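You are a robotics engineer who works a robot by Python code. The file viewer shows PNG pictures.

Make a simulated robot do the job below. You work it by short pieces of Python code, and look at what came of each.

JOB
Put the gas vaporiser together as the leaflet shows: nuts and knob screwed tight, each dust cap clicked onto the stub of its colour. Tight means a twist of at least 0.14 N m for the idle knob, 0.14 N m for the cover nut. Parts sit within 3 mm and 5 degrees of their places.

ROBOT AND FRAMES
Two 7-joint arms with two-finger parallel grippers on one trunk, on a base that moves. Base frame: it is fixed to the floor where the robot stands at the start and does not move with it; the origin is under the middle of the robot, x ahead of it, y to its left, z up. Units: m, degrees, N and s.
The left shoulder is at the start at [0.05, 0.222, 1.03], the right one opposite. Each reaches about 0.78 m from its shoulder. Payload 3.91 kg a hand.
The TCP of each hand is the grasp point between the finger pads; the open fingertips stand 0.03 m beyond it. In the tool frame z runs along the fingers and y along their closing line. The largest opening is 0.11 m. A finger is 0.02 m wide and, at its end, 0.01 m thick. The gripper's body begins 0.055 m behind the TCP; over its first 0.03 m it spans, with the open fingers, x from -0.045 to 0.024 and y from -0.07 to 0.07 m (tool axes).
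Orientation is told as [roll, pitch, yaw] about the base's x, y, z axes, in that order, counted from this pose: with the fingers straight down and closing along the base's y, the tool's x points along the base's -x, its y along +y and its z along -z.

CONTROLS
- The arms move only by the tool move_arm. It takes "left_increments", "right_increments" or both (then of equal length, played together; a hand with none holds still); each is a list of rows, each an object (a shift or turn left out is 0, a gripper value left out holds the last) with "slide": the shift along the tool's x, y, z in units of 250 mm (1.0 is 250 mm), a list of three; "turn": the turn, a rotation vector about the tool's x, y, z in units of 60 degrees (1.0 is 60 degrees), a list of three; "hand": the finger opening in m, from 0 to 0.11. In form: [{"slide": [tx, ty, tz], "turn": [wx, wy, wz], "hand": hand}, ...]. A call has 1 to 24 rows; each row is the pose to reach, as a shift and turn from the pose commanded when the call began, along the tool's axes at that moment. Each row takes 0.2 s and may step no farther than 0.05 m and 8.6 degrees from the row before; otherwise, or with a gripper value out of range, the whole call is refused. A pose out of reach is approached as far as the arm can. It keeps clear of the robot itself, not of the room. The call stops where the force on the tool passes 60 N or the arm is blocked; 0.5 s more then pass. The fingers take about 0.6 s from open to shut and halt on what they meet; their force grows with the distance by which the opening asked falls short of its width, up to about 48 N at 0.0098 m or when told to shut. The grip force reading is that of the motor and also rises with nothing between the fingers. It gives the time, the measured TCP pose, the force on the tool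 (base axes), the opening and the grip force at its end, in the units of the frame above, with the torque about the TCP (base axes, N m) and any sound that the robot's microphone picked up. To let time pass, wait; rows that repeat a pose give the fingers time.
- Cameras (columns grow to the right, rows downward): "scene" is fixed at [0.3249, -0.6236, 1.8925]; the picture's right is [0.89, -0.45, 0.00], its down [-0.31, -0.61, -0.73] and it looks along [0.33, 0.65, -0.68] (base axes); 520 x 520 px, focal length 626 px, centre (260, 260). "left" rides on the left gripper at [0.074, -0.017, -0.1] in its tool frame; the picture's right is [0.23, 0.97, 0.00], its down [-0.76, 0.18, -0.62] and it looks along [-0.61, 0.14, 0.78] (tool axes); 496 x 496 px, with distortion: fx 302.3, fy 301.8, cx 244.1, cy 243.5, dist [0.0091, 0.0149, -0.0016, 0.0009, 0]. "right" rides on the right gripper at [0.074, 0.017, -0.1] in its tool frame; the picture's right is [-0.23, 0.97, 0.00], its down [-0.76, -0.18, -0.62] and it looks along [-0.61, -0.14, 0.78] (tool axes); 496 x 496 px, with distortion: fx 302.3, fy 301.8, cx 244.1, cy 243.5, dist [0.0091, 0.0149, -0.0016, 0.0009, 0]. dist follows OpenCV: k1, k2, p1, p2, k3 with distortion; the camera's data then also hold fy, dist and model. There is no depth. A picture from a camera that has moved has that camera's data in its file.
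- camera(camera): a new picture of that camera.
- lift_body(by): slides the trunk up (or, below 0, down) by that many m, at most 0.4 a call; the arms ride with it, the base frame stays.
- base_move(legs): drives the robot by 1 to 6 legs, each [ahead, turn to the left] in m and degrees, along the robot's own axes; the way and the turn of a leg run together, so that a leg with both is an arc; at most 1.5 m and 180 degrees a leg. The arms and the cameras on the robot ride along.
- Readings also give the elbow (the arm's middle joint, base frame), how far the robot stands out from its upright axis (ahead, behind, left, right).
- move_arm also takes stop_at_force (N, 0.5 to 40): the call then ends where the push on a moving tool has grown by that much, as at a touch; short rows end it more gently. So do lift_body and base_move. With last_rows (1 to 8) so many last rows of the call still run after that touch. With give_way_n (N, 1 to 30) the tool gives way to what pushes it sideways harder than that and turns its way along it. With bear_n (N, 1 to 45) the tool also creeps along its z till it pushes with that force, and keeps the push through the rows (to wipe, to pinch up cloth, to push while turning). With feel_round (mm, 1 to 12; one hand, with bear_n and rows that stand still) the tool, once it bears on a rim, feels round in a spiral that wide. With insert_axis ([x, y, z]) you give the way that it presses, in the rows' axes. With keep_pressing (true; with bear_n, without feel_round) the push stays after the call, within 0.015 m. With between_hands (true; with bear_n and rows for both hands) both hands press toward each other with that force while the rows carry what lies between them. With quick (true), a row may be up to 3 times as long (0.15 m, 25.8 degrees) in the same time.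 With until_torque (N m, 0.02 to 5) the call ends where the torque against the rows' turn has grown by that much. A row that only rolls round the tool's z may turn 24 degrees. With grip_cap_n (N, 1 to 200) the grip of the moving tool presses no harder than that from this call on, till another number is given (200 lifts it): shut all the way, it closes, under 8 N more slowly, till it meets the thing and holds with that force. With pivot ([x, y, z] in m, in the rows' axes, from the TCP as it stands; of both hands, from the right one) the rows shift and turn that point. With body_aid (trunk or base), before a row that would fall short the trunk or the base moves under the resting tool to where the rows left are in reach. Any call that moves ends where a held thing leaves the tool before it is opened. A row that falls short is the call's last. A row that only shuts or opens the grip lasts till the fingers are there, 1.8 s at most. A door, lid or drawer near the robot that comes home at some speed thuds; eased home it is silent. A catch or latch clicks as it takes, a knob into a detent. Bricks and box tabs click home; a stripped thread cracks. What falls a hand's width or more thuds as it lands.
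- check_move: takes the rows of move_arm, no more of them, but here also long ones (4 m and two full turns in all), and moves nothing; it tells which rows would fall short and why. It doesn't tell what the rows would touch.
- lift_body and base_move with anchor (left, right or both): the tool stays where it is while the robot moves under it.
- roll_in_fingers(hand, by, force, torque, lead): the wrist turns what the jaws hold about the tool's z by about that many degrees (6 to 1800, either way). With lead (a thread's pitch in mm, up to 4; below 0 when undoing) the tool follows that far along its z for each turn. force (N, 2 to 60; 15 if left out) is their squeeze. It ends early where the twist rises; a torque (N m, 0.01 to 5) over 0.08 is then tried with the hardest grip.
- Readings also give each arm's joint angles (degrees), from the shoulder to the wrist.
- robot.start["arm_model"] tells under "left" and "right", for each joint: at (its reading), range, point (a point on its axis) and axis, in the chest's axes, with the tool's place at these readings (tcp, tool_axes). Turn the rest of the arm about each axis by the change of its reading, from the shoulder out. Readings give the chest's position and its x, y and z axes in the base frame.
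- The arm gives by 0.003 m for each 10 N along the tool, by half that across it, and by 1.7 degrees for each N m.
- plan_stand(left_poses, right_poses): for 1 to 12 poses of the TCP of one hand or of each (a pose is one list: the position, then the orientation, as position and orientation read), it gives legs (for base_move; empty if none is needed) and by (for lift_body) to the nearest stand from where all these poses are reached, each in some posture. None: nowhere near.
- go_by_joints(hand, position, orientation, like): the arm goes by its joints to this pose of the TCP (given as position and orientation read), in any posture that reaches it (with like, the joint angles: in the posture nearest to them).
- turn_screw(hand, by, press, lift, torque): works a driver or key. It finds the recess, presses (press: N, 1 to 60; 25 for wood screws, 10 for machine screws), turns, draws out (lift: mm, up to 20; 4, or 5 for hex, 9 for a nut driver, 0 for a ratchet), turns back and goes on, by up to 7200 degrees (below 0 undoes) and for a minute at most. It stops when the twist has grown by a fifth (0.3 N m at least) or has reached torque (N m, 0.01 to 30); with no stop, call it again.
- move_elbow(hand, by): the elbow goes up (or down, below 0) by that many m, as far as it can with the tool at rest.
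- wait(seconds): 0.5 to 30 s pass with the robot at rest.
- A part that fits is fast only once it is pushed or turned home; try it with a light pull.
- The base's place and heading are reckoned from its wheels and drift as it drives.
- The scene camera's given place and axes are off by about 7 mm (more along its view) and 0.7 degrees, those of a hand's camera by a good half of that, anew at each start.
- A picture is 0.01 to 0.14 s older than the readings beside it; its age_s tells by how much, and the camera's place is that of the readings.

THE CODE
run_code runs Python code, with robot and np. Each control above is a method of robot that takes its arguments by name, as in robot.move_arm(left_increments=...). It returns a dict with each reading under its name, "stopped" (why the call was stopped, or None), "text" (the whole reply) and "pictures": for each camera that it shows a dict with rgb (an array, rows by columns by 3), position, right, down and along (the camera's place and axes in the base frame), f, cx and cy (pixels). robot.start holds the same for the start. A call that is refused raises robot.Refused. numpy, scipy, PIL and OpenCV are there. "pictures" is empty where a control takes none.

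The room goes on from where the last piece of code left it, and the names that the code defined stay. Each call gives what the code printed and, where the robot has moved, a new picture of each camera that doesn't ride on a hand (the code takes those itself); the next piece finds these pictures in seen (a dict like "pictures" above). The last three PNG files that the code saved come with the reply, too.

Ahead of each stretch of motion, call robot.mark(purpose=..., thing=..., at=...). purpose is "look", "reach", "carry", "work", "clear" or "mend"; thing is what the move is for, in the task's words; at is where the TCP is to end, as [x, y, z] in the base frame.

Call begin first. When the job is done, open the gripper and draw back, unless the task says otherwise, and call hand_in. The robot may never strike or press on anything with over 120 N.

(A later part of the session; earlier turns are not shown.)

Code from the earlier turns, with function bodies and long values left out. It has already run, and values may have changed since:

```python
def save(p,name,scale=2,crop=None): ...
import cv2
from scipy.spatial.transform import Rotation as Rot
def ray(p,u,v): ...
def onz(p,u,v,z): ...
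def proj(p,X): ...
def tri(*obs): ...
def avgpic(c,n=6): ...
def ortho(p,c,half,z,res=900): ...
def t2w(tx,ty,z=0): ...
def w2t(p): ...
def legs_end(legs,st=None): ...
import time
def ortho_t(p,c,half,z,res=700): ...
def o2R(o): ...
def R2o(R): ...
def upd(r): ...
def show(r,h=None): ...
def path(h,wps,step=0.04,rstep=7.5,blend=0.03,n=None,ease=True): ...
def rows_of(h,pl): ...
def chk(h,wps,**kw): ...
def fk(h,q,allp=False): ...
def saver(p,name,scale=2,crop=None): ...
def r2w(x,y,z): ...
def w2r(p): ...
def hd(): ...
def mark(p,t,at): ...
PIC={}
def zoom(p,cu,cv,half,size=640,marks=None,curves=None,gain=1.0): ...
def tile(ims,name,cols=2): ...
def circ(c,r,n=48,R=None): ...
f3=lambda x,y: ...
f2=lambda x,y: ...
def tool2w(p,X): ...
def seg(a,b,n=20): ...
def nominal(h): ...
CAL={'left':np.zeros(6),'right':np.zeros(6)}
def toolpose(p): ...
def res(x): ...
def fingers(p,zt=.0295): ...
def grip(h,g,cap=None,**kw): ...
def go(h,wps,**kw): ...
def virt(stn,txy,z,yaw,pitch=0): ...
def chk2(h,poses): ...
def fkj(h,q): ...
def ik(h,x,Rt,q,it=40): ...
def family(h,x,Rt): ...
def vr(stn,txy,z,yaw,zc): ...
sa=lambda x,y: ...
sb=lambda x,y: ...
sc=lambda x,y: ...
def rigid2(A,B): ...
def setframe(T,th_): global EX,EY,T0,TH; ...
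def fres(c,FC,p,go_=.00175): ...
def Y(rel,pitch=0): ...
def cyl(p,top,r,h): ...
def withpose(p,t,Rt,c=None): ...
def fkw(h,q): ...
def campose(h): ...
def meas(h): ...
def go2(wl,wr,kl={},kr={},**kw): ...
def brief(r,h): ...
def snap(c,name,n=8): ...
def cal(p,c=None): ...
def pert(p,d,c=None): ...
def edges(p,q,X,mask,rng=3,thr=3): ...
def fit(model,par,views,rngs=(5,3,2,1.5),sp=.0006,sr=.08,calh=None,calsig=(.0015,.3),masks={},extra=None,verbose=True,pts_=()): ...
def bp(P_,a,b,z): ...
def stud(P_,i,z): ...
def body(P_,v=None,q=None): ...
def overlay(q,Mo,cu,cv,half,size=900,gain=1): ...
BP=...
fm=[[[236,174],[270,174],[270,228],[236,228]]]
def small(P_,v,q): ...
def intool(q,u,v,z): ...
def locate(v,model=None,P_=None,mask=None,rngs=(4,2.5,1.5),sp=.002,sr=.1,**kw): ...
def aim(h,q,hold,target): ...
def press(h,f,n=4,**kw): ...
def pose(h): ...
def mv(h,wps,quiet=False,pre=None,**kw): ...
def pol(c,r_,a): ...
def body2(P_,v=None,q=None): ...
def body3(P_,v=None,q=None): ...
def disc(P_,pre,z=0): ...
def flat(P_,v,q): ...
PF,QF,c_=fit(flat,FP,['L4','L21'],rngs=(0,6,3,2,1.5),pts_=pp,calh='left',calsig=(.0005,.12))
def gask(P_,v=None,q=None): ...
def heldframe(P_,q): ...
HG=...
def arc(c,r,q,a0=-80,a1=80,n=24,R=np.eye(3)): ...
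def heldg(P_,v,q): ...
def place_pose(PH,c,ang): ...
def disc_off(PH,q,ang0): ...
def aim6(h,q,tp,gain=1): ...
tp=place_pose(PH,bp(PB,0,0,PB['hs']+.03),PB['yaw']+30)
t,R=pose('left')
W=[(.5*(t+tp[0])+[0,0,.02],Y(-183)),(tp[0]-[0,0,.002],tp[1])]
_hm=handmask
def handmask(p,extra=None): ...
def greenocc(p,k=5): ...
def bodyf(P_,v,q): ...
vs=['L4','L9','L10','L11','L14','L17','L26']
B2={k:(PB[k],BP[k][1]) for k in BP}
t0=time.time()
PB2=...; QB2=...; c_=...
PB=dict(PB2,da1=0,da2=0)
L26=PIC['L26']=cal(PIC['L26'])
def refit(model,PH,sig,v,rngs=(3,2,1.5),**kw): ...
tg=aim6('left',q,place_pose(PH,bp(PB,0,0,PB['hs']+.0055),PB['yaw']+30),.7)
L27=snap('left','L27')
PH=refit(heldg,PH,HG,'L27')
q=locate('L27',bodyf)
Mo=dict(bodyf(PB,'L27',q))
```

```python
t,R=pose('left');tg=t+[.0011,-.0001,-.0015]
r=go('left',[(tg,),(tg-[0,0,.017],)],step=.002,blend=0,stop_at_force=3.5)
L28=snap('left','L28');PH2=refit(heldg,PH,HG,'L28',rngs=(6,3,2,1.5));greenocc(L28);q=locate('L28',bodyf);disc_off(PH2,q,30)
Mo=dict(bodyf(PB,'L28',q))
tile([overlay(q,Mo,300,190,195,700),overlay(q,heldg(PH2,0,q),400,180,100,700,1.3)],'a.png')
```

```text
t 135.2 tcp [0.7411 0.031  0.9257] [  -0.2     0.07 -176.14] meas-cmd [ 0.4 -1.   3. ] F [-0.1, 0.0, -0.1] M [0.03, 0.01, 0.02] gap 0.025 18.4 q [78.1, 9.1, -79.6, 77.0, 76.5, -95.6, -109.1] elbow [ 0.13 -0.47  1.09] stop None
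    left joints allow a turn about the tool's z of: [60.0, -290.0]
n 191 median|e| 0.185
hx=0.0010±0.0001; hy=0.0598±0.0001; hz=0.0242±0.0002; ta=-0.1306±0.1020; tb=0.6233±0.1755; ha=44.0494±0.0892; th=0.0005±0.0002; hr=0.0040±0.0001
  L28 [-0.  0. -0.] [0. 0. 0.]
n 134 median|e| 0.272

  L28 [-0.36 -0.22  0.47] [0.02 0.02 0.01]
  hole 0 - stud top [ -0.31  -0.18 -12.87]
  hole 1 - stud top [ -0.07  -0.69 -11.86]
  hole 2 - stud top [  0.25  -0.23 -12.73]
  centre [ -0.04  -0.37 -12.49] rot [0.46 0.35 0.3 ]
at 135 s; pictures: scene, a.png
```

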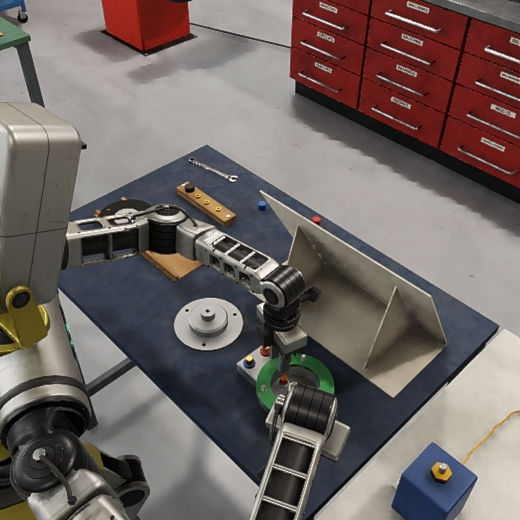

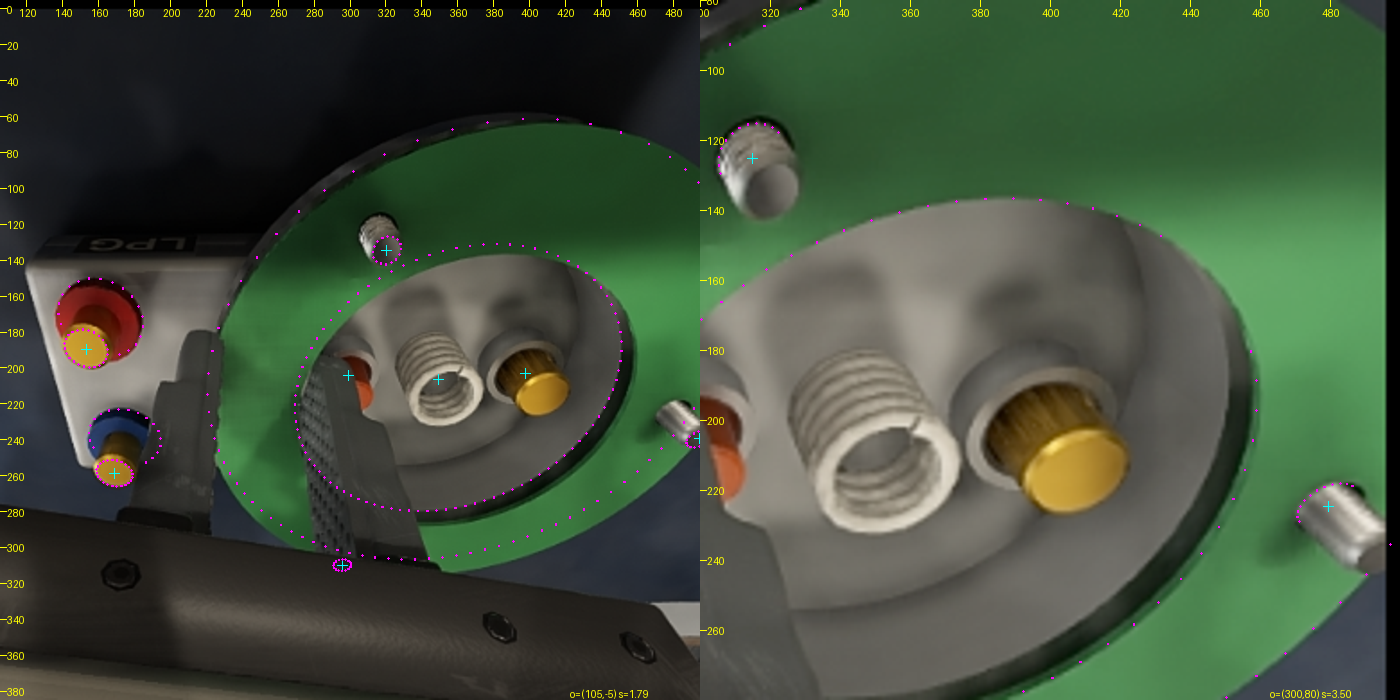

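```python
t,R=pose('left');mark('clear','gasket',t+[0,0,.05])
r=go('left',[(t+[0,0,.05],)],pre=[([0,0,0],.033)],step=.03)
L29=snap('left','L29');q=L29
overlay(q,dict(a=circ(bp(PB,0,0,.002),.075,120),b=circ(bp(PB,0,0,.002),.048,90)),310,160,170,800).save('a.png')
dc=np.array([PF['dx'],PF['dy'],PF['dz']])
W=[(t2w(.2,-.5,.99),Y(-160)),(dc+[0,0,.11],Y(-105.7)),(dc+[0,0,.07],)];chk('left',W)
```

```text
t 136.6 tcp [0.7431 0.0312 0.9758] [  -0.18    0.08 -176.26] meas-cmd [ 2.3 -0.8  3. ] F [0.9, 0.8, 0.1] M [0.02, -0.04, -0.01] gap 0.0334 0.2 q [82.5, 8.7, -76.3, 77.0, 79.7, -100.6, -109.0] elbow [ 0.14 -0.47  1.11] stop None
    left joints allow a turn about the tool's z of: [60.0, -280.0]
rows 18
every row is in reach
at 137 s; pictures: scene, a.png
```

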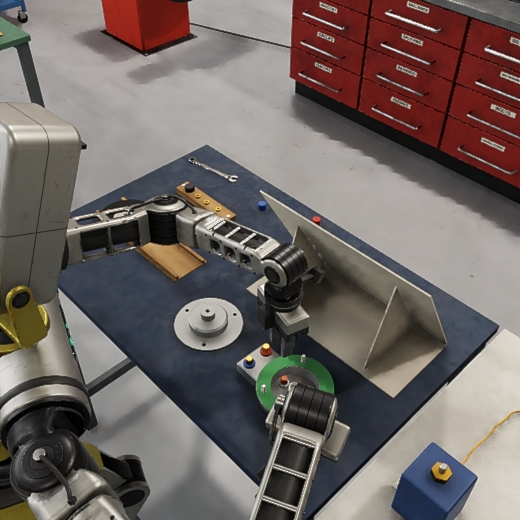

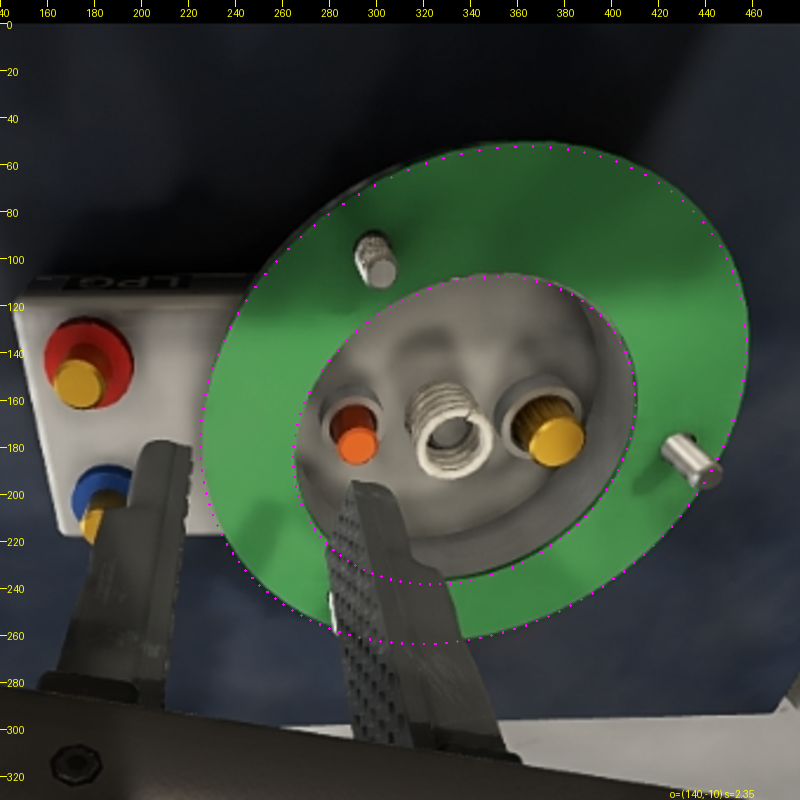

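```python
mark('reach','diaphragm',dc+[0,0,.0345])
r=go('left',W)
def diap(P_,v=None,q=None):
    c,o=disc(P_,'d');o['dout']=arc(c,.075,q,50,310,60);o['dw']=arc(c+[0,0,P_['dwz']],P_['dwr'],q,50,310,40);o['dp']=c+[0,0,P_['dpz']];o['dpc']=circ(o['dp'],P_['dpr'],24);return o
L30=snap('left','L30');L30['gam']=.6;q=locate('L30',diap,PF,rngs=(7,4,2,1.5));print('centre in tool',q['R'].T@(dc-q['tcp'])*1000)
overlay(q,diap(PF,0,q),250,170,170,900,1.4).save('a.png')
```

```text
t 140.7 tcp [0.6001 0.6364 0.9395] [ -0.08  -0.03 -86.03] meas-cmd [ 1.2 -2.2  1.2] F [0.8, 0.8, 0.1] M [-0.01, 0.0, 0.0] gap 0.0334 0.1 q [66.3, 94.4, -72.3, 82.4, 92.6, -84.4, -97.1] elbow [-0.04 -0.11  1.16] stop None
    left joints allow a turn about the tool's z of: [70.0, -260.0]
n 203 median|e| 0.077

  L30 [-0.29  0.03  0.62] [ 0.01 -0.03 -0.04]
centre in tool [ 2.2722 -0.7178 71.836 ]
at 141 s; pictures: scene, a.png
```

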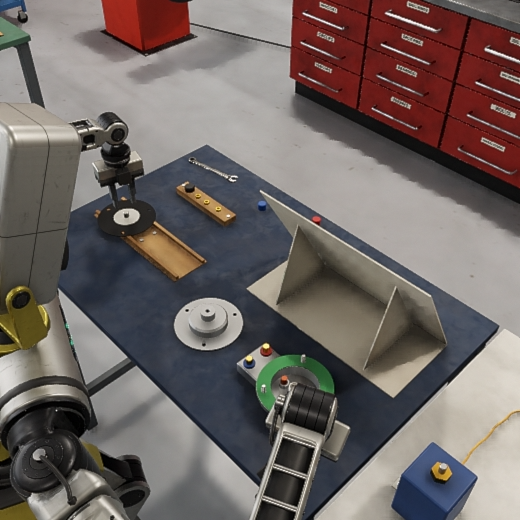

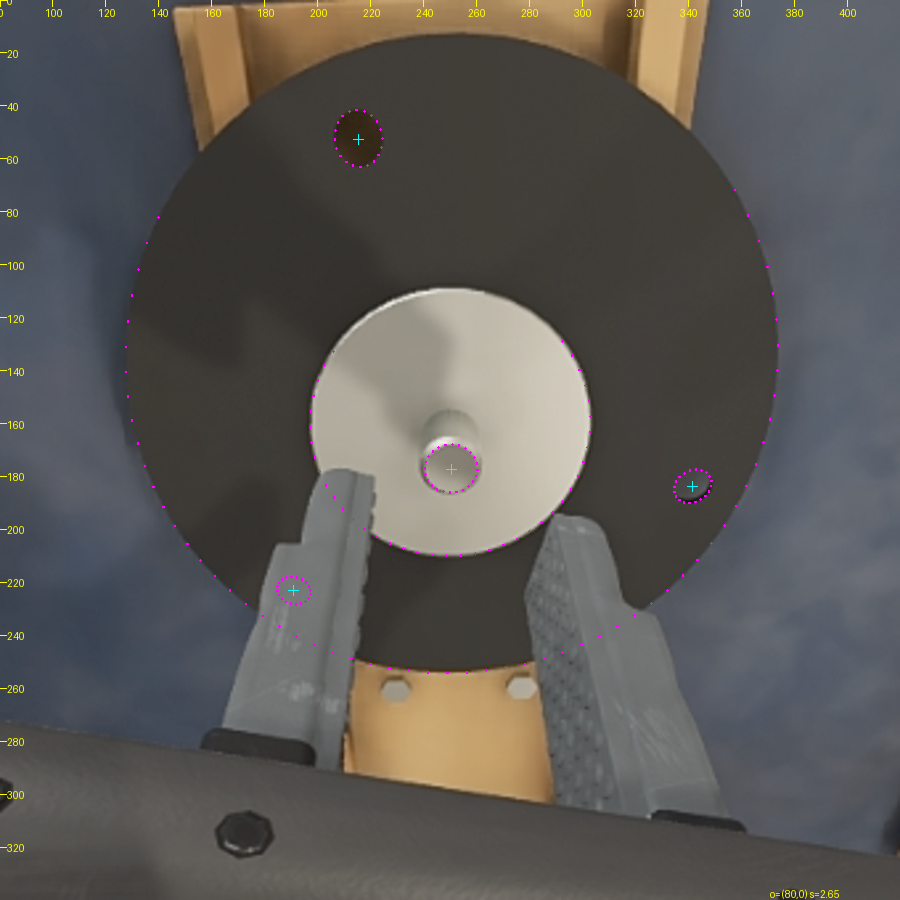

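```python
def aimg(h,q,hold,target,gain=.7):
    d=np.array(target)-tool2w(q,hold)[0];d[:2]*=gain;return pose(h)[0]+d
tg=aimg('left',q,[0,-.0004,.0355],dc)
r=go('left',[(tg+[0,0,.018],None,.026),(tg,)],step=.012,blend=.004,stop_at_force=4)
L31=snap('left','L31');L31['gam']=.6;q=locate('L31',diap,PF,rngs=(7,4,2,1.5));g_=q['R'].T@(dc-q['tcp'])*1000;print('centre in tool',g_)
if np.abs(g_[:2]).max()<3 and not r['stopped']: r=grip('left',0.0,40)
def heldd(P_,v,q):
    c,Rg=heldframe(P_,q);n=Rg[:,2]
    o={'out':arc(c,.075,q,50,310,60,Rg),'out2':arc(c-n*.001,.075,q,-40,40,20,Rg),'w':arc(c+n*P_['wz'],.033,q,60,300,40,Rg)}
    for i in range(3):
        h=c+Rg@pol([0,0,0],.062,120*i);o[f'h{i}']=h;o[f'hc{i}']=arc(h,P_['hr'],q,-80,80,12,Rg) if i else circ(h,P_['hr'],24,Rg)
    return o
L32=snap('left','L32');L32['gam']=.6
HD=dict(hx=(g_[0]/1000,.003),hy=(-.0004,.003),hz=(g_[2]/1000,.003),ta=(0,1),tb=(0,1),ha=(30,4),wz=(.002,.0005),hr=(.0046,.0001))
PD=refit(heldd,{k:v[0] for k,v in HD.items()},HD,'L32',rngs=(8,5,3,2,1.5))
overlay(L32,heldd(PD,0,L32),250,170,170,900,1.4).save('a.png')
```

```text
t 142.6 tcp [0.6003 0.6401 0.9056] [ -0.1   -0.01 -86.01] meas-cmd [ 1.8 -0.1  3.6] F [-0.2, 0.1, 0.3] M [0.01, -0.03, 0.0] gap 0.0263 0.0 q [63.1, 93.1, -75.4, 80.4, 93.5, -78.3, -98.1] elbow [-0.04 -0.11  1.15] stop None
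    left joints allow a turn about the tool's z of: [70.0, -270.0]
n 176 median|e| 0.108

  L31 [0.06 0.18 0.21] [ 0.04 -0.04 -0.05]
centre in tool [-1.5795 -1.5931 37.5023]
t 143.4 tcp [0.6003 0.6401 0.9056] [ -0.06  -0.05 -86.05] meas-cmd [ 1.8 -0.1  3.6] F [0.4, 0.5, 0.1] M [0.05, -0.01, 0.0] gap 0.0129 34.0 q [63.1, 93.1, -75.4, 80.4, 93.5, -78.2, -98.2] elbow [-0.04 -0.11  1.15] stop None
    left_mean force: [-0.05, -0.05, 0.25]
    left joints allow a turn about the tool's z of: [70.0, -270.0]
n 217 median|e| 0.113
hx=-0.0016±0.0000; hy=-0.0001±0.0000; hz=0.0375±0.0001; ta=0.0104±0.0760; tb=0.0350±0.1349; ha=30.0638±0.0681; wz=0.0015±0.0002; hr=0.0045±0.0000
  L32 [ 0.  0. -0.] [-0.  0. -0.]
at 143 s; pictures: scene, a.png
```

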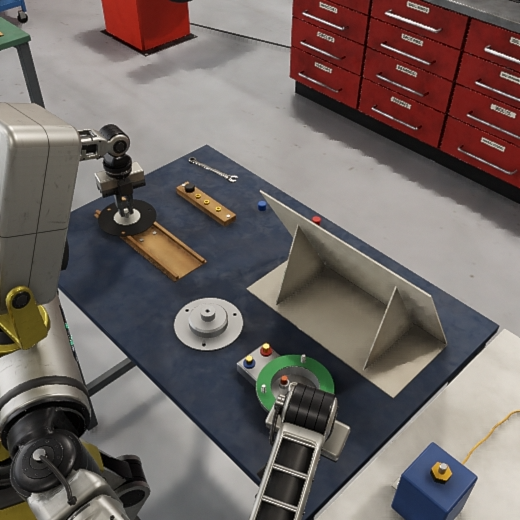

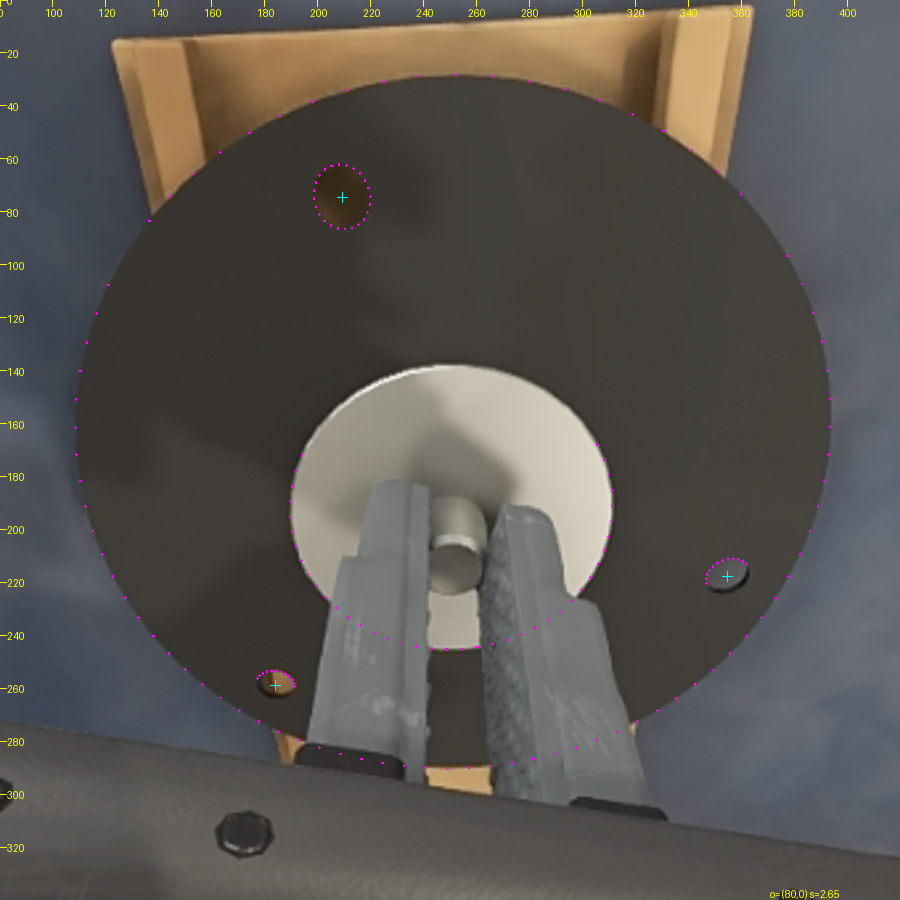

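```python
tp=place_pose(PD,bp(PB,0,0,PB['hs']+.028),PB['yaw']+30);print(tp[0],R2o(tp[1]))
t,R=pose('left');mark('carry','diaphragm',tp[0]-[0,0,.044])
r=go('left',[(t+[0,0,.06],),(t2w(.19,-.5,.995),Y(-150)),(tp[0]+[0,0,.012],tp[1]),(tp[0]-[0,0,.003],)],step=.035,blend=.02)
def discocc(p,P_,holes=True,R_=.0765,hr=.0038):
    c,Rg=heldframe(P_,p);m=np.zeros((496,496),np.uint8);cv2.fillPoly(m,[proj(p,circ(c,R_,60,Rg)).round().astype(np.int32)],1)
    if holes:
        for i in range(3): cv2.fillPoly(m,[(proj(p,circ(c+Rg@pol([0,0,0],.062,120*i),hr,20,Rg))-.5).round().astype(np.int32)],0)
    p['occ']=m>0
def stubs(P_,v,q):
    o=bodyf(P_,v,q);return {k:x for k,x in o.items() if k.startswith(('blue','red','st'))}
L33=snap('left','L33');L33['gam']=.6;PD=refit(heldd,PD,HD,'L33',rngs=(5,3,2,1.5));discocc(L33,PD);q=locate('L33',stubs,sp=.0008,sr=.06);disc_off(PD,q,30)
overlay(q,dict(stubs(PB,0,q),g=circ(bp(PB,0,0,.002),.075,90)),220,170,200,1000,1.4).save('a.png')
```

```text
[ 0.7475 -0.0279  0.9798] [   0.0104    0.035  -162.4419]
t 148.5 tcp [ 0.7484 -0.0295  0.9818] [  -0.02    0.11 -162.45] meas-cmd [ 1.  -1.5  5.1] F [0.8, -0.2, -1.3] M [0.04, -0.01, 0.01] gap 0.0129 33.5 q [86.3, -3.3, -79.2, 63.1, 81.5, -98.1, -96.2] elbow [ 0.11 -0.53  1.13] stop None
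    left joints allow a turn about the tool's z of: [70.0, -270.0]
n 214 median|e| 0.116
hx=-0.0017±0.0000; hy=-0.0001±0.0000; hz=0.0375±0.0001; ta=-0.0997±0.0627; tb=0.0549±0.1279; ha=30.0336±0.0674; wz=0.0017±0.0002; hr=0.0045±0.0000
  L33 [ 0. -0. -0.] [-0. -0. -0.]
n 108 median|e| 0.216

  L33 [-0.5  -0.57 -0.02] [-0.01  0.01  0.01]
  hole 0 - stud top [ 0.44 -2.06 30.02]
  hole 1 - stud top [ 0.49 -1.99 29.93]
  hole 2 - stud top [ 0.4  -1.98 30.11]
  centre [ 0.45 -2.01 30.02] rot [-0.1   0.   -0.03]
at 148 s; pictures: scene, a.png
```

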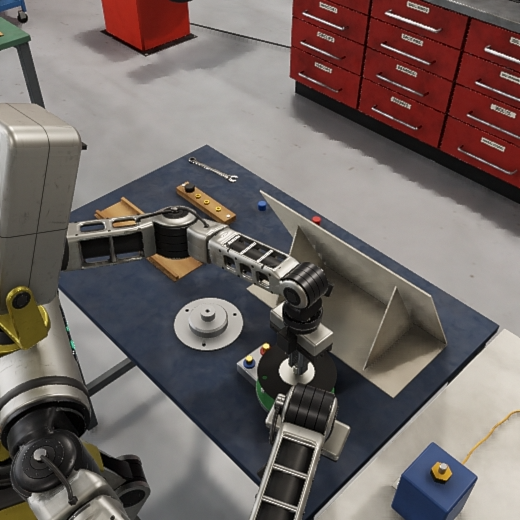

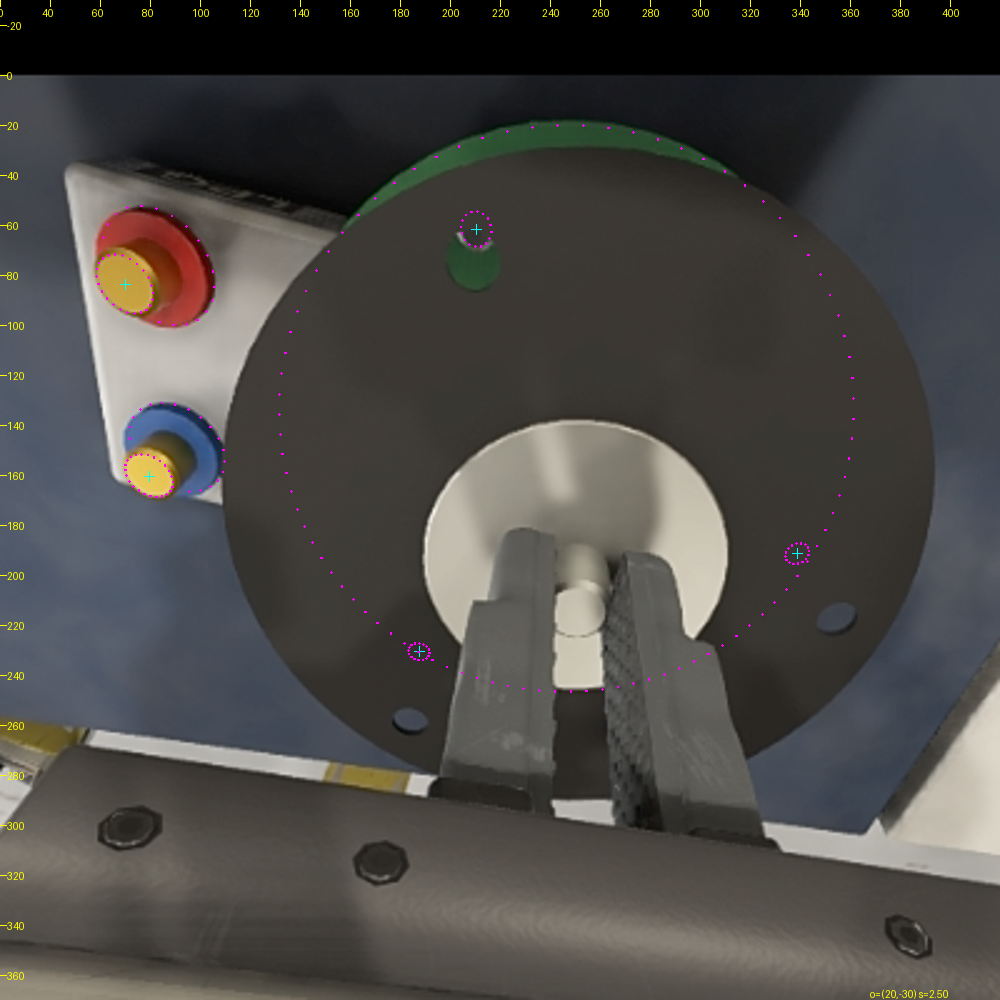

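```python
tg=aim6('left',q,place_pose(PD,bp(PB,0,0,PB['hs']+.0045),PB['yaw']+30),.5)
r=go('left',[(tg[0]+[0,0,.01],tg[1]),(tg[0],)],step=.012,blend=.004)
L34=snap('left','L34');L34['gam']=.6;discocc(L34,PD,hr=.004);q=locate('L34',stubs,sp=.0008,sr=.06);disc_off(PD,q,30)
Mo=stubs(PB,0,q)
tile([overlay(q,Mo,*proj(q,Mo[k])[0],h_,450,1.5) for k,h_ in(('stud0',18),('stud1',15),('stud2',15),('red',25),('blue',25))],'a.png',3)
```

```text
t 149.6 tcp [ 0.7493 -0.0271  0.9545] [  -0.12    0.14 -162.4 ] meas-cmd [ 2.  -0.2  3.2] F [-0.4, -0.6, -0.3] M [-0.04, 0.01, -0.03] gap 0.0129 33.8 q [83.4, -2.5, -80.6, 63.7, 79.6, -95.8, -96.4] elbow [ 0.11 -0.52  1.12] stop None
    left joints allow a turn about the tool's z of: [70.0, -280.0]
n 149 median|e| 0.269

  L34 [-0.73 -0.06 -0.39] [0.02 0.02 0.03]
  hole 0 - stud top [1.   0.9  2.38]
  hole 1 - stud top [1.09 0.83 2.27]
  hole 2 - stud top [1.1  0.94 2.25]
  centre [1.06 0.89 2.3 ] rot [ 0.01 -0.08  0.05]
at 150 s; pictures: scene, a.png
```

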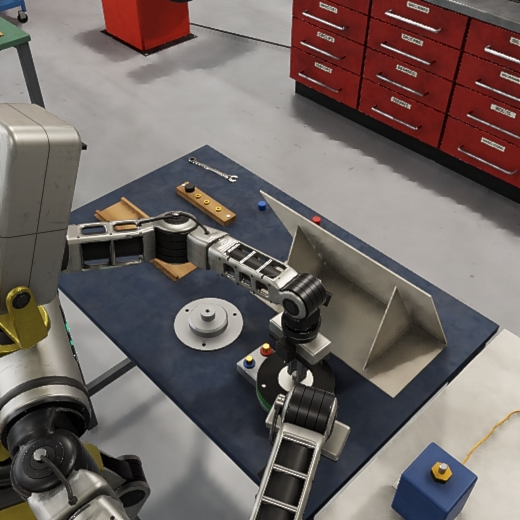

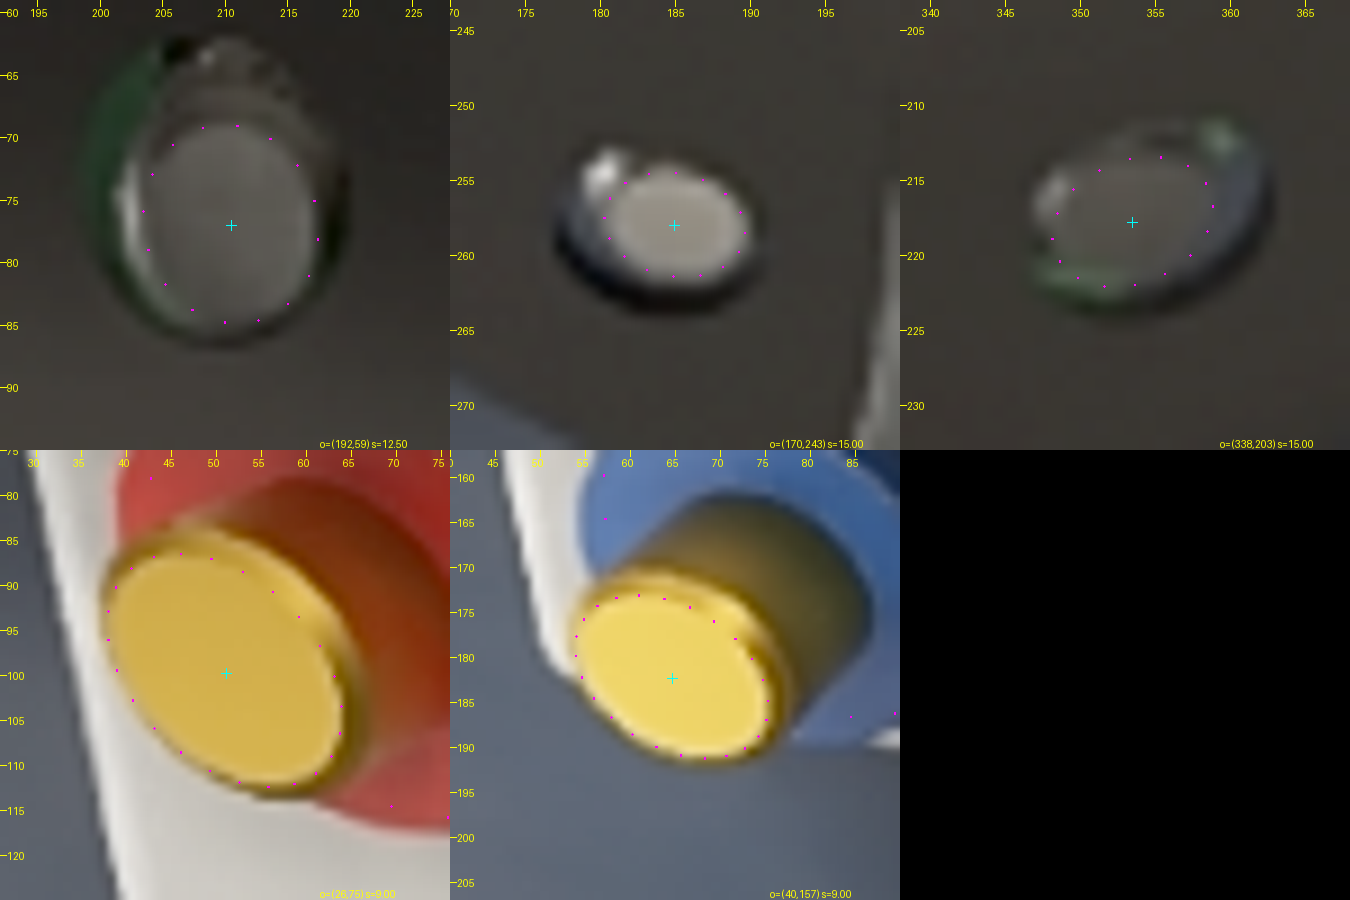

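```python
t,R=pose('left');tg=t+[-.0007,-.0006,0]
r=go('left',[(tg-[0,0,.021],)],pre=[([-.0007,-.0006,0],None)],step=.0025,blend=0,stop_at_force=5)
L35=snap('left','L35');L35['gam']=.6;q=locate('L35',stubs,sp=.0008,sr=.06);disc_off(PD,q,30)
overlay(q,dict(stubs(PB,0,q),**heldd(PD,0,q)),220,170,200,1000,1.4).save('a.png')
```

```text
t 152.0 tcp [ 0.7479 -0.0282  0.9359] [  -0.02    0.12 -162.44] meas-cmd [ 1.4 -0.7  5.6] F [0.9, 0.2, 3.0] M [-0.01, -0.01, -0.02] gap 0.0129 33.1 q [81.5, -2.7, -81.5, 63.5, 78.3, -94.1, -96.5] elbow [ 0.11 -0.52  1.11] stop None
    left joints allow a turn about the tool's z of: [70.0, -280.0]
n 139 median|e| 0.256

  L35 [-0.27 -0.41 -0.25] [0.01 0.03 0.04]
  hole 0 - stud top [  0.12  -0.62 -16.17]
  hole 1 - stud top [  0.19  -0.62 -16.23]
  hole 2 - stud top [  0.16  -0.56 -16.1 ]
  centre [  0.16  -0.6  -16.17] rot [-0.07  0.    0.01]
at 152 s; pictures: scene, a.png
```

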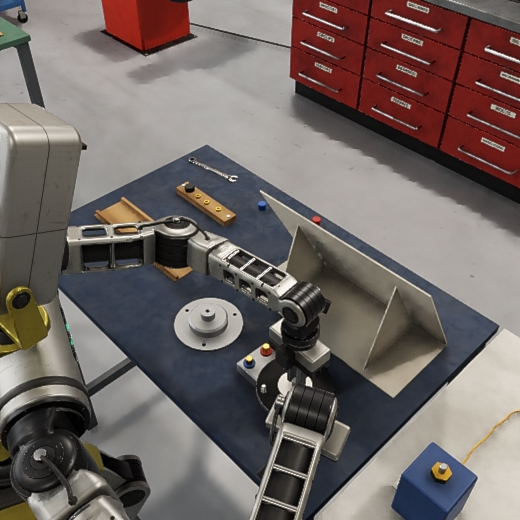

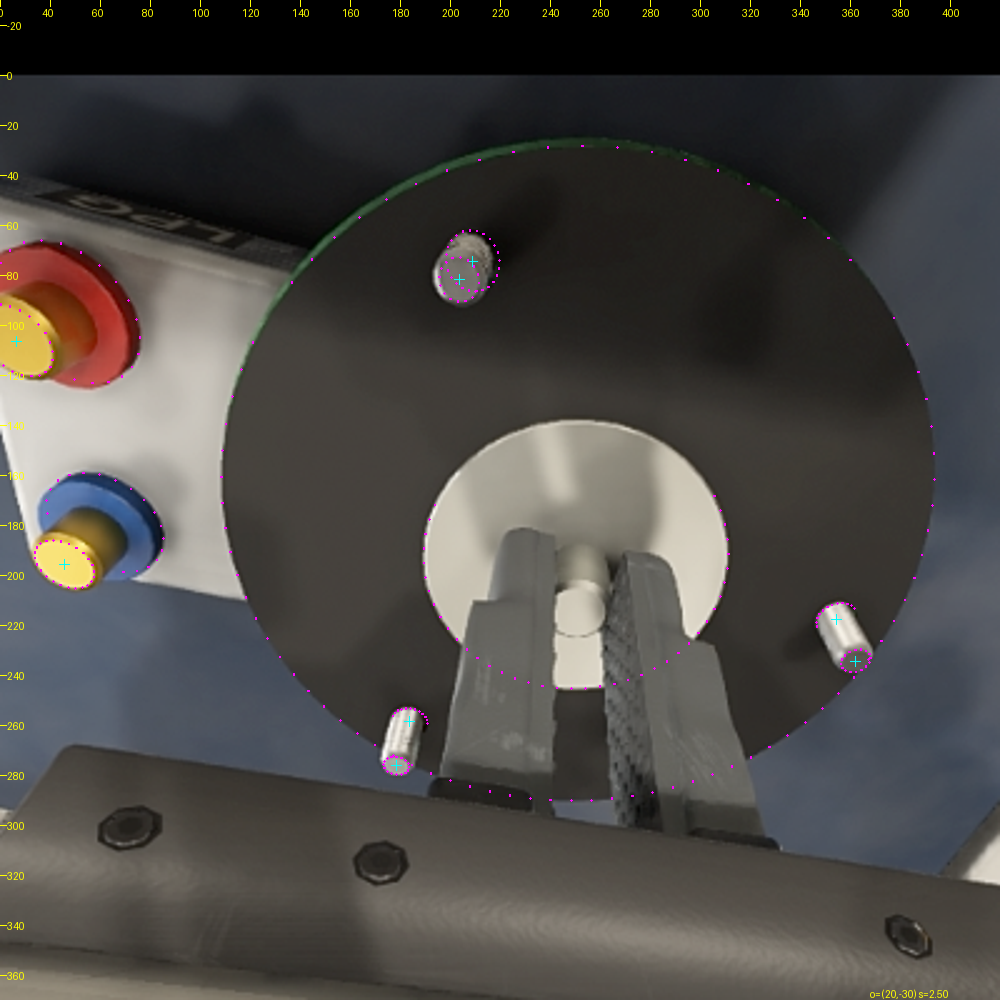

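```python
cc=np.array([PF['cx'],PF['cy'],PF['cz']]);t,R=pose('left')
mark('reach','cover',cc+[0,0,.056])
Rc=o2R([0,0,PF['ca']-120-30+180]);print(R2o(Rc))
r=go('left',[(t+[0,0,.05],),(cc+[0,0,.125],Rc,.05),(cc+[0,0,.09],)],pre=[([0,0,.001],.03)],step=.035,blend=.02)
def cov(P_,v=None,q=None):
    c,o=disc(P_,'c');o['cout']=arc(c,.075,q,50,310,60);o['cb']=c+[0,0,P_['cbz']];return o
L36=snap('left','L36');q=locate('L36',cov,PF,rngs=(7,4,2,1.5));print('centre in tool',q['R'].T@(cc-q['tcp'])*1000)
overlay(q,dict(cov(PF,0,q),a=circ(cc+[0,0,.039],.015),b=circ(cc+[0,0,.022],.015),c=circ(cc,.04),d=circ(cc+[0,0,.022],.036)),250,160,150,1000).save('a.png')
```

```text
[  0.       0.     149.1438]
t 154.8 tcp [0.6666 0.2236 0.9536] [  0.12   0.04 148.91] meas-cmd [3.8 1.8 5. ] F [-0.1, 0.1, -0.1] M [-0.02, -0.01, 0.04] gap 0.0497 0.1 q [78.0, 49.4, -76.9, 114.8, 84.6, -96.7, -146.2] elbow [ 0.12 -0.26  1.11] stop None
    left joints allow a turn about the tool's z of: [20.0, -320.0]
n 135 median|e| 0.088

  L36 [-0.63 -0.28  0.03] [-0.01  0.   -0.06]
centre in tool [-1.9368  2.7328 95.0432]
at 155 s; pictures: scene, a.png
```

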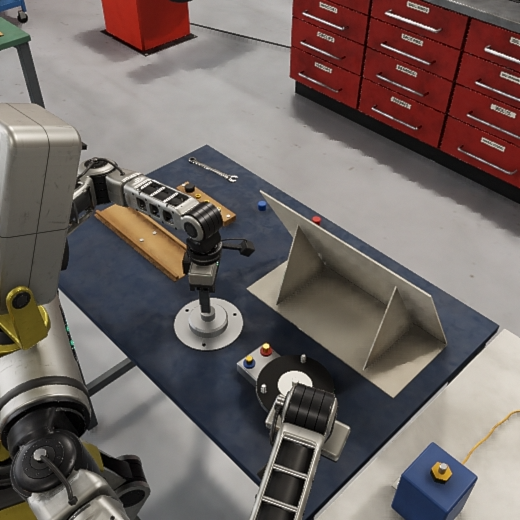

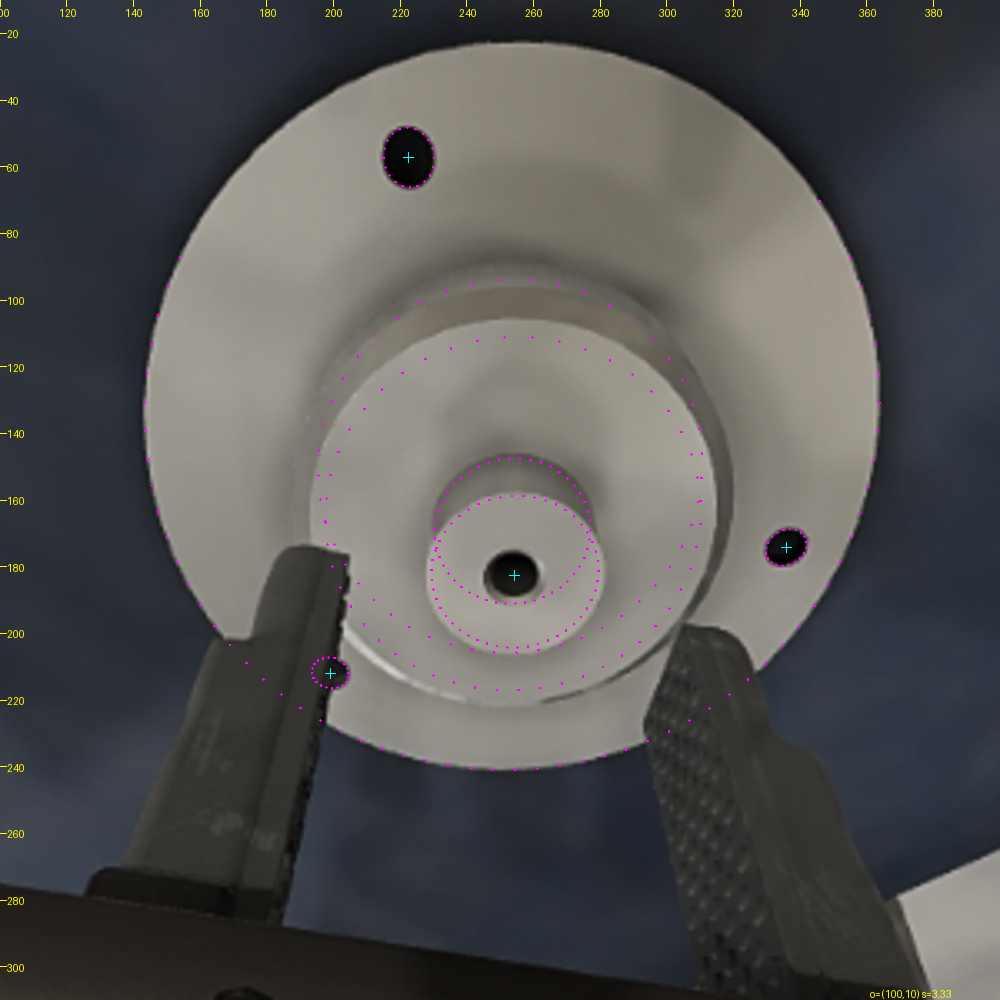

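```python
tg=aimg('left',q,[0,-.0002,.056],cc,.6)
r=go('left',[(tg+[0,0,.02],None,.044),(tg,)],step=.012,blend=.004,stop_at_force=4)
L37=snap('left','L37');q=locate('L37',cov,PF,rngs=(7,4,2,1.5));g_=q['R'].T@(cc-q['tcp'])*1000;print('centre in tool',g_)
if np.abs(g_[:2]).max()<3 and not r['stopped']: r=grip('left',0.0,200)
def heldc(P_,v,q):
    c,Rg=heldframe(P_,q);n=Rg[:,2]
    o={'out':arc(c,.075,q,50,310,60,Rg),'dome':arc(c+n*P_['dz'],P_['dr'],q,-110,110,40,Rg),'boss':circ(c+n*P_['bz'],P_['br'],40,Rg)}
    for i in range(3):
        h=c+Rg@pol([0,0,0],.062,120*i);o[f'h{i}']=h
        if i!=1: o[f'hc{i}']=circ(h,P_['hr'],24,Rg)
    return o
L38=snap('left','L38')
HC=dict(hx=(g_[0]/1000,.003),hy=(-.0002,.003),hz=(g_[2]/1000,.003),ta=(0,1),tb=(0,1),ha=(30,4),dz=(.021,.003),dr=(.0395,.002),bz=(.039,.003),br=(.016,.001),hr=(.0046,.0002))
PC=refit(heldc,{k:v[0] for k,v in HC.items()},HC,'L38',rngs=(6,4,3,2,1.5))
overlay(L38,heldc(PC,0,L38),250,160,160,900).save('a.png')
```

```text
t 156.9 tcp [0.6627 0.2194 0.913 ] [  0.07   0.01 148.88] meas-cmd [ 1.8 -1.4  3.4] F [0.1, 0.5, -0.5] M [-0.03, -0.01, 0.0] gap 0.0437 0.1 q [73.4, 49.1, -79.5, 114.8, 79.3, -92.5, -145.9] elbow [ 0.11 -0.26  1.09] stop None
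    left joints allow a turn about the tool's z of: [20.0, -320.0]
n 126 median|e| 0.134

  L37 [-0.29  0.65  0.06] [ 0.01 -0.01 -0.01]
centre in tool [-0.5761 -1.7111 54.3965]
t 157.8 tcp [0.6628 0.2193 0.913 ] [  0.02   0.02 148.92] meas-cmd [ 1.9 -1.4  3.4] F [0.8, 0.5, 0.2] M [-0.01, 0.01, 0.0] gap 0.0315 48.4 q [73.4, 49.1, -79.5, 114.8, 79.3, -92.5, -145.9] elbow [ 0.11 -0.26  1.09] stop None
    left_mean force: [0.01, 0.28, 0.38]
    left joints allow a turn about the tool's z of: [20.0, -320.0]
n 223 median|e| 0.079
hx=-0.0007±0.0001; hy=-0.0001±0.0000; hz=0.0545±0.0001; ta=0.0318±0.0673; tb=0.0514±0.1271; ha=30.2611±0.0664; dz=0.0221±0.0003; dr=0.0390±0.0001; bz=0.0400±0.0002; br=0.0160±0.0001; hr=0.0045±0.0000
  L38 [-0.  0.  0.] [ 0. -0. -0.]
at 158 s; pictures: scene, a.png
```

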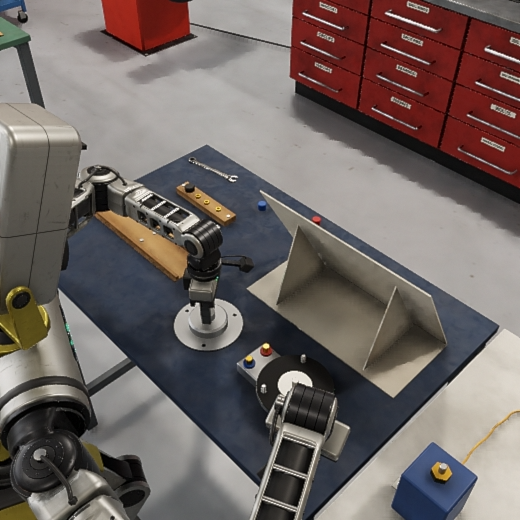

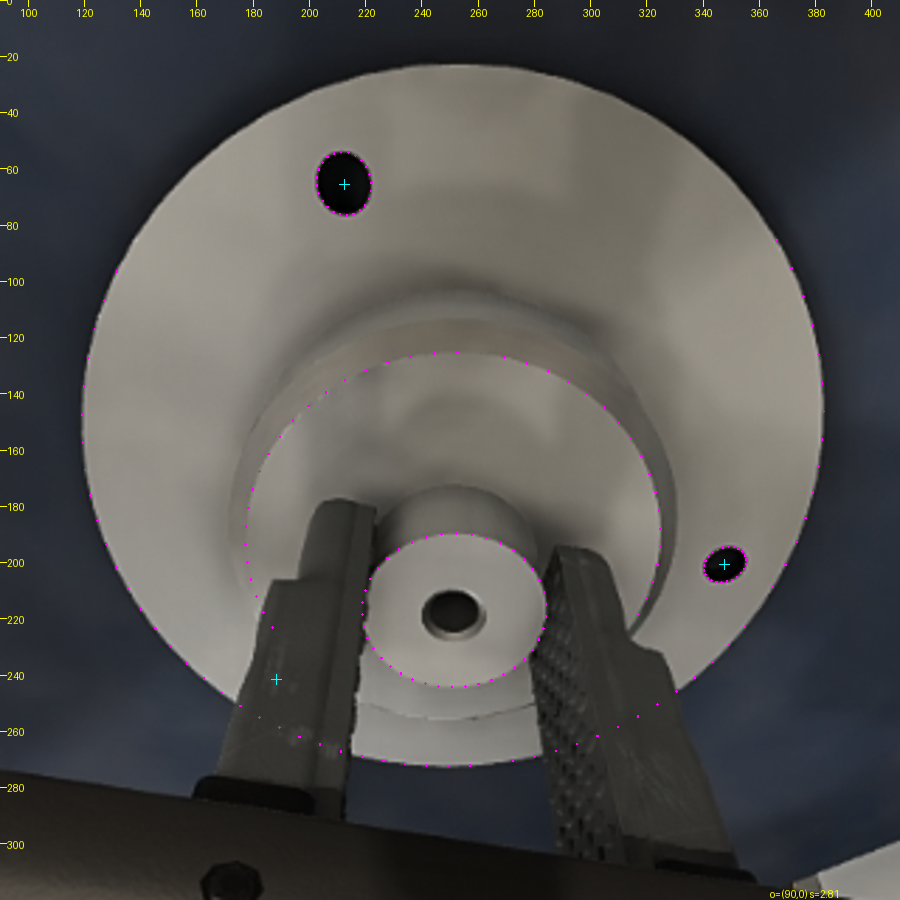

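```python
tp=place_pose(PC,bp(PB,0,0,PB['hs']+.028),PB['yaw']+30);print(tp[0],R2o(tp[1]))
t,R=pose('left');mark('carry','cover',tp[0]-[0,0,.039])
bias=np.array([.0012,-.0007,.003])
r=go('left',[(t+[0,0,.092],),(tp[0]-bias+[0,0,.008],tp[1]),(tp[0]-bias,)],step=.03,blend=.025)
L39=snap('left','L39');PC=refit(heldc,PC,HC,'L39',rngs=(5,3,2,1.5));discocc(L39,PC);q=locate('L39',stubs,sp=.0008,sr=.06);disc_off(PC,q,30)
overlay(q,dict(stubs(PB,0,q),g=circ(bp(PB,0,0,.002),.075,90)),220,170,200,900).save('a.png')
```

```text
[ 0.7465 -0.0283  0.9968] [   0.0318    0.0514 -162.6392]
t 161.1 tcp [ 0.748  -0.0292  0.9963] [  -0.02    0.08 -162.9 ] meas-cmd [ 2.7 -1.6  2.5] F [-0.7, -0.3, -2.4] M [0.01, 0.04, 0.02] gap 0.0315 47.7 q [89.1, -3.1, -80.2, 63.0, 84.6, -98.4, -96.5] elbow [ 0.12 -0.53  1.15] stop None
    left joints allow a turn about the tool's z of: [70.0, -270.0]
n 222 median|e| 0.074
hx=-0.0007±0.0001; hy=-0.0001±0.0000; hz=0.0545±0.0001; ta=0.0741±0.0674; tb=0.0468±0.1260; ha=30.2569±0.0667; dz=0.0221±0.0003; dr=0.0390±0.0001; bz=0.0400±0.0003; br=0.0160±0.0001; hr=0.0045±0.0000
  L39 [-0. -0. -0.] [ 0. -0. -0.]
n 112 median|e| 0.298

  L39 [-0.46 -0.72 -0.32] [-0.01  0.02  0.01]
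  hole 0 - stud top [ 1.25 -1.82 27.23]
  hole 1 - stud top [ 1.16 -1.33 27.19]
  hole 2 - stud top [ 0.79 -1.64 27.06]
  centre [ 1.06 -1.6  27.16] rot [ 0.07 -0.07 -0.26]
at 161 s; pictures: scene, a.png
```

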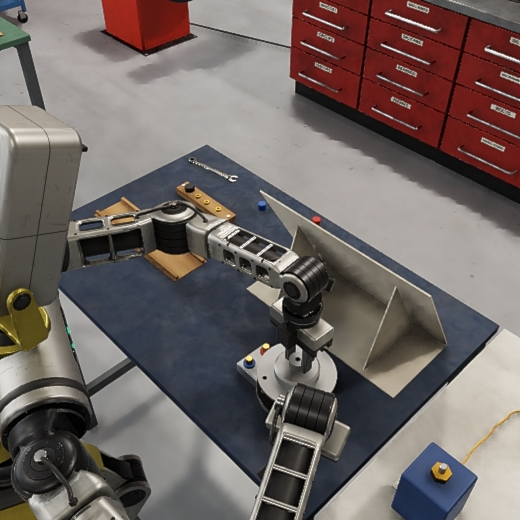

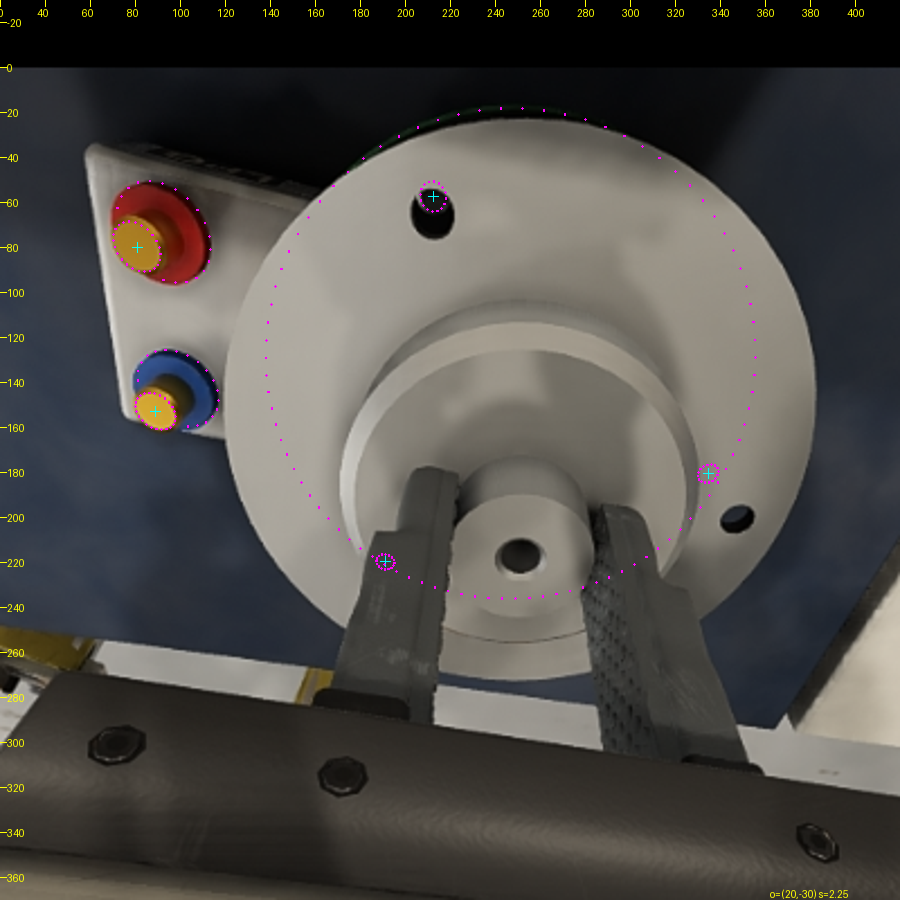

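```python
t,R=pose('left');tg=t+[-.001,.0004,-.0175];Rn=Rot.from_euler('z',.2,degrees=True).as_matrix()@R
r=go('left',[(tg+[0,0,.008],Rn),(tg,)],step=.01,blend=.003)
L40=snap('left','L40');L40['gam']=.6;discocc(L40,PC,hr=.0038);q=locate('L40',stubs,sp=.0008,sr=.06);disc_off(PC,q,30)
Mo=stubs(PB,0,q)
tile([overlay(q,Mo,*proj(q,Mo[k])[0],h_,450,1.5) for k,h_ in(('stud0',18),('stud2',15),('red',25),('blue',25))],'a.png',2)
```

```text
t 162.0 tcp [ 0.7472 -0.0292  0.9791] [   0.03    0.06 -162.42] meas-cmd [ 2.9 -2.   2.8] F [0.6, -0.2, -2.9] M [0.03, 0.02, -0.03] gap 0.0315 48.1 q [87.3, -2.7, -80.9, 63.8, 83.4, -97.0, -95.8] elbow [ 0.11 -0.52  1.14] stop None
    left joints allow a turn about the tool's z of: [70.0, -270.0]
n 120 median|e| 0.203

  L40 [-0.39 -0.07 -0.44] [-0.01  0.01 -0.  ]
  hole 0 - stud top [ 0.13 -0.87  9.9 ]
  hole 1 - stud top [ 0.31 -1.23  9.9 ]
  hole 2 - stud top [ 0.53 -0.89  9.83]
  centre [ 0.32 -1.    9.88] rot [ 0.04 -0.02  0.21]
at 162 s; pictures: scene, a.png
```

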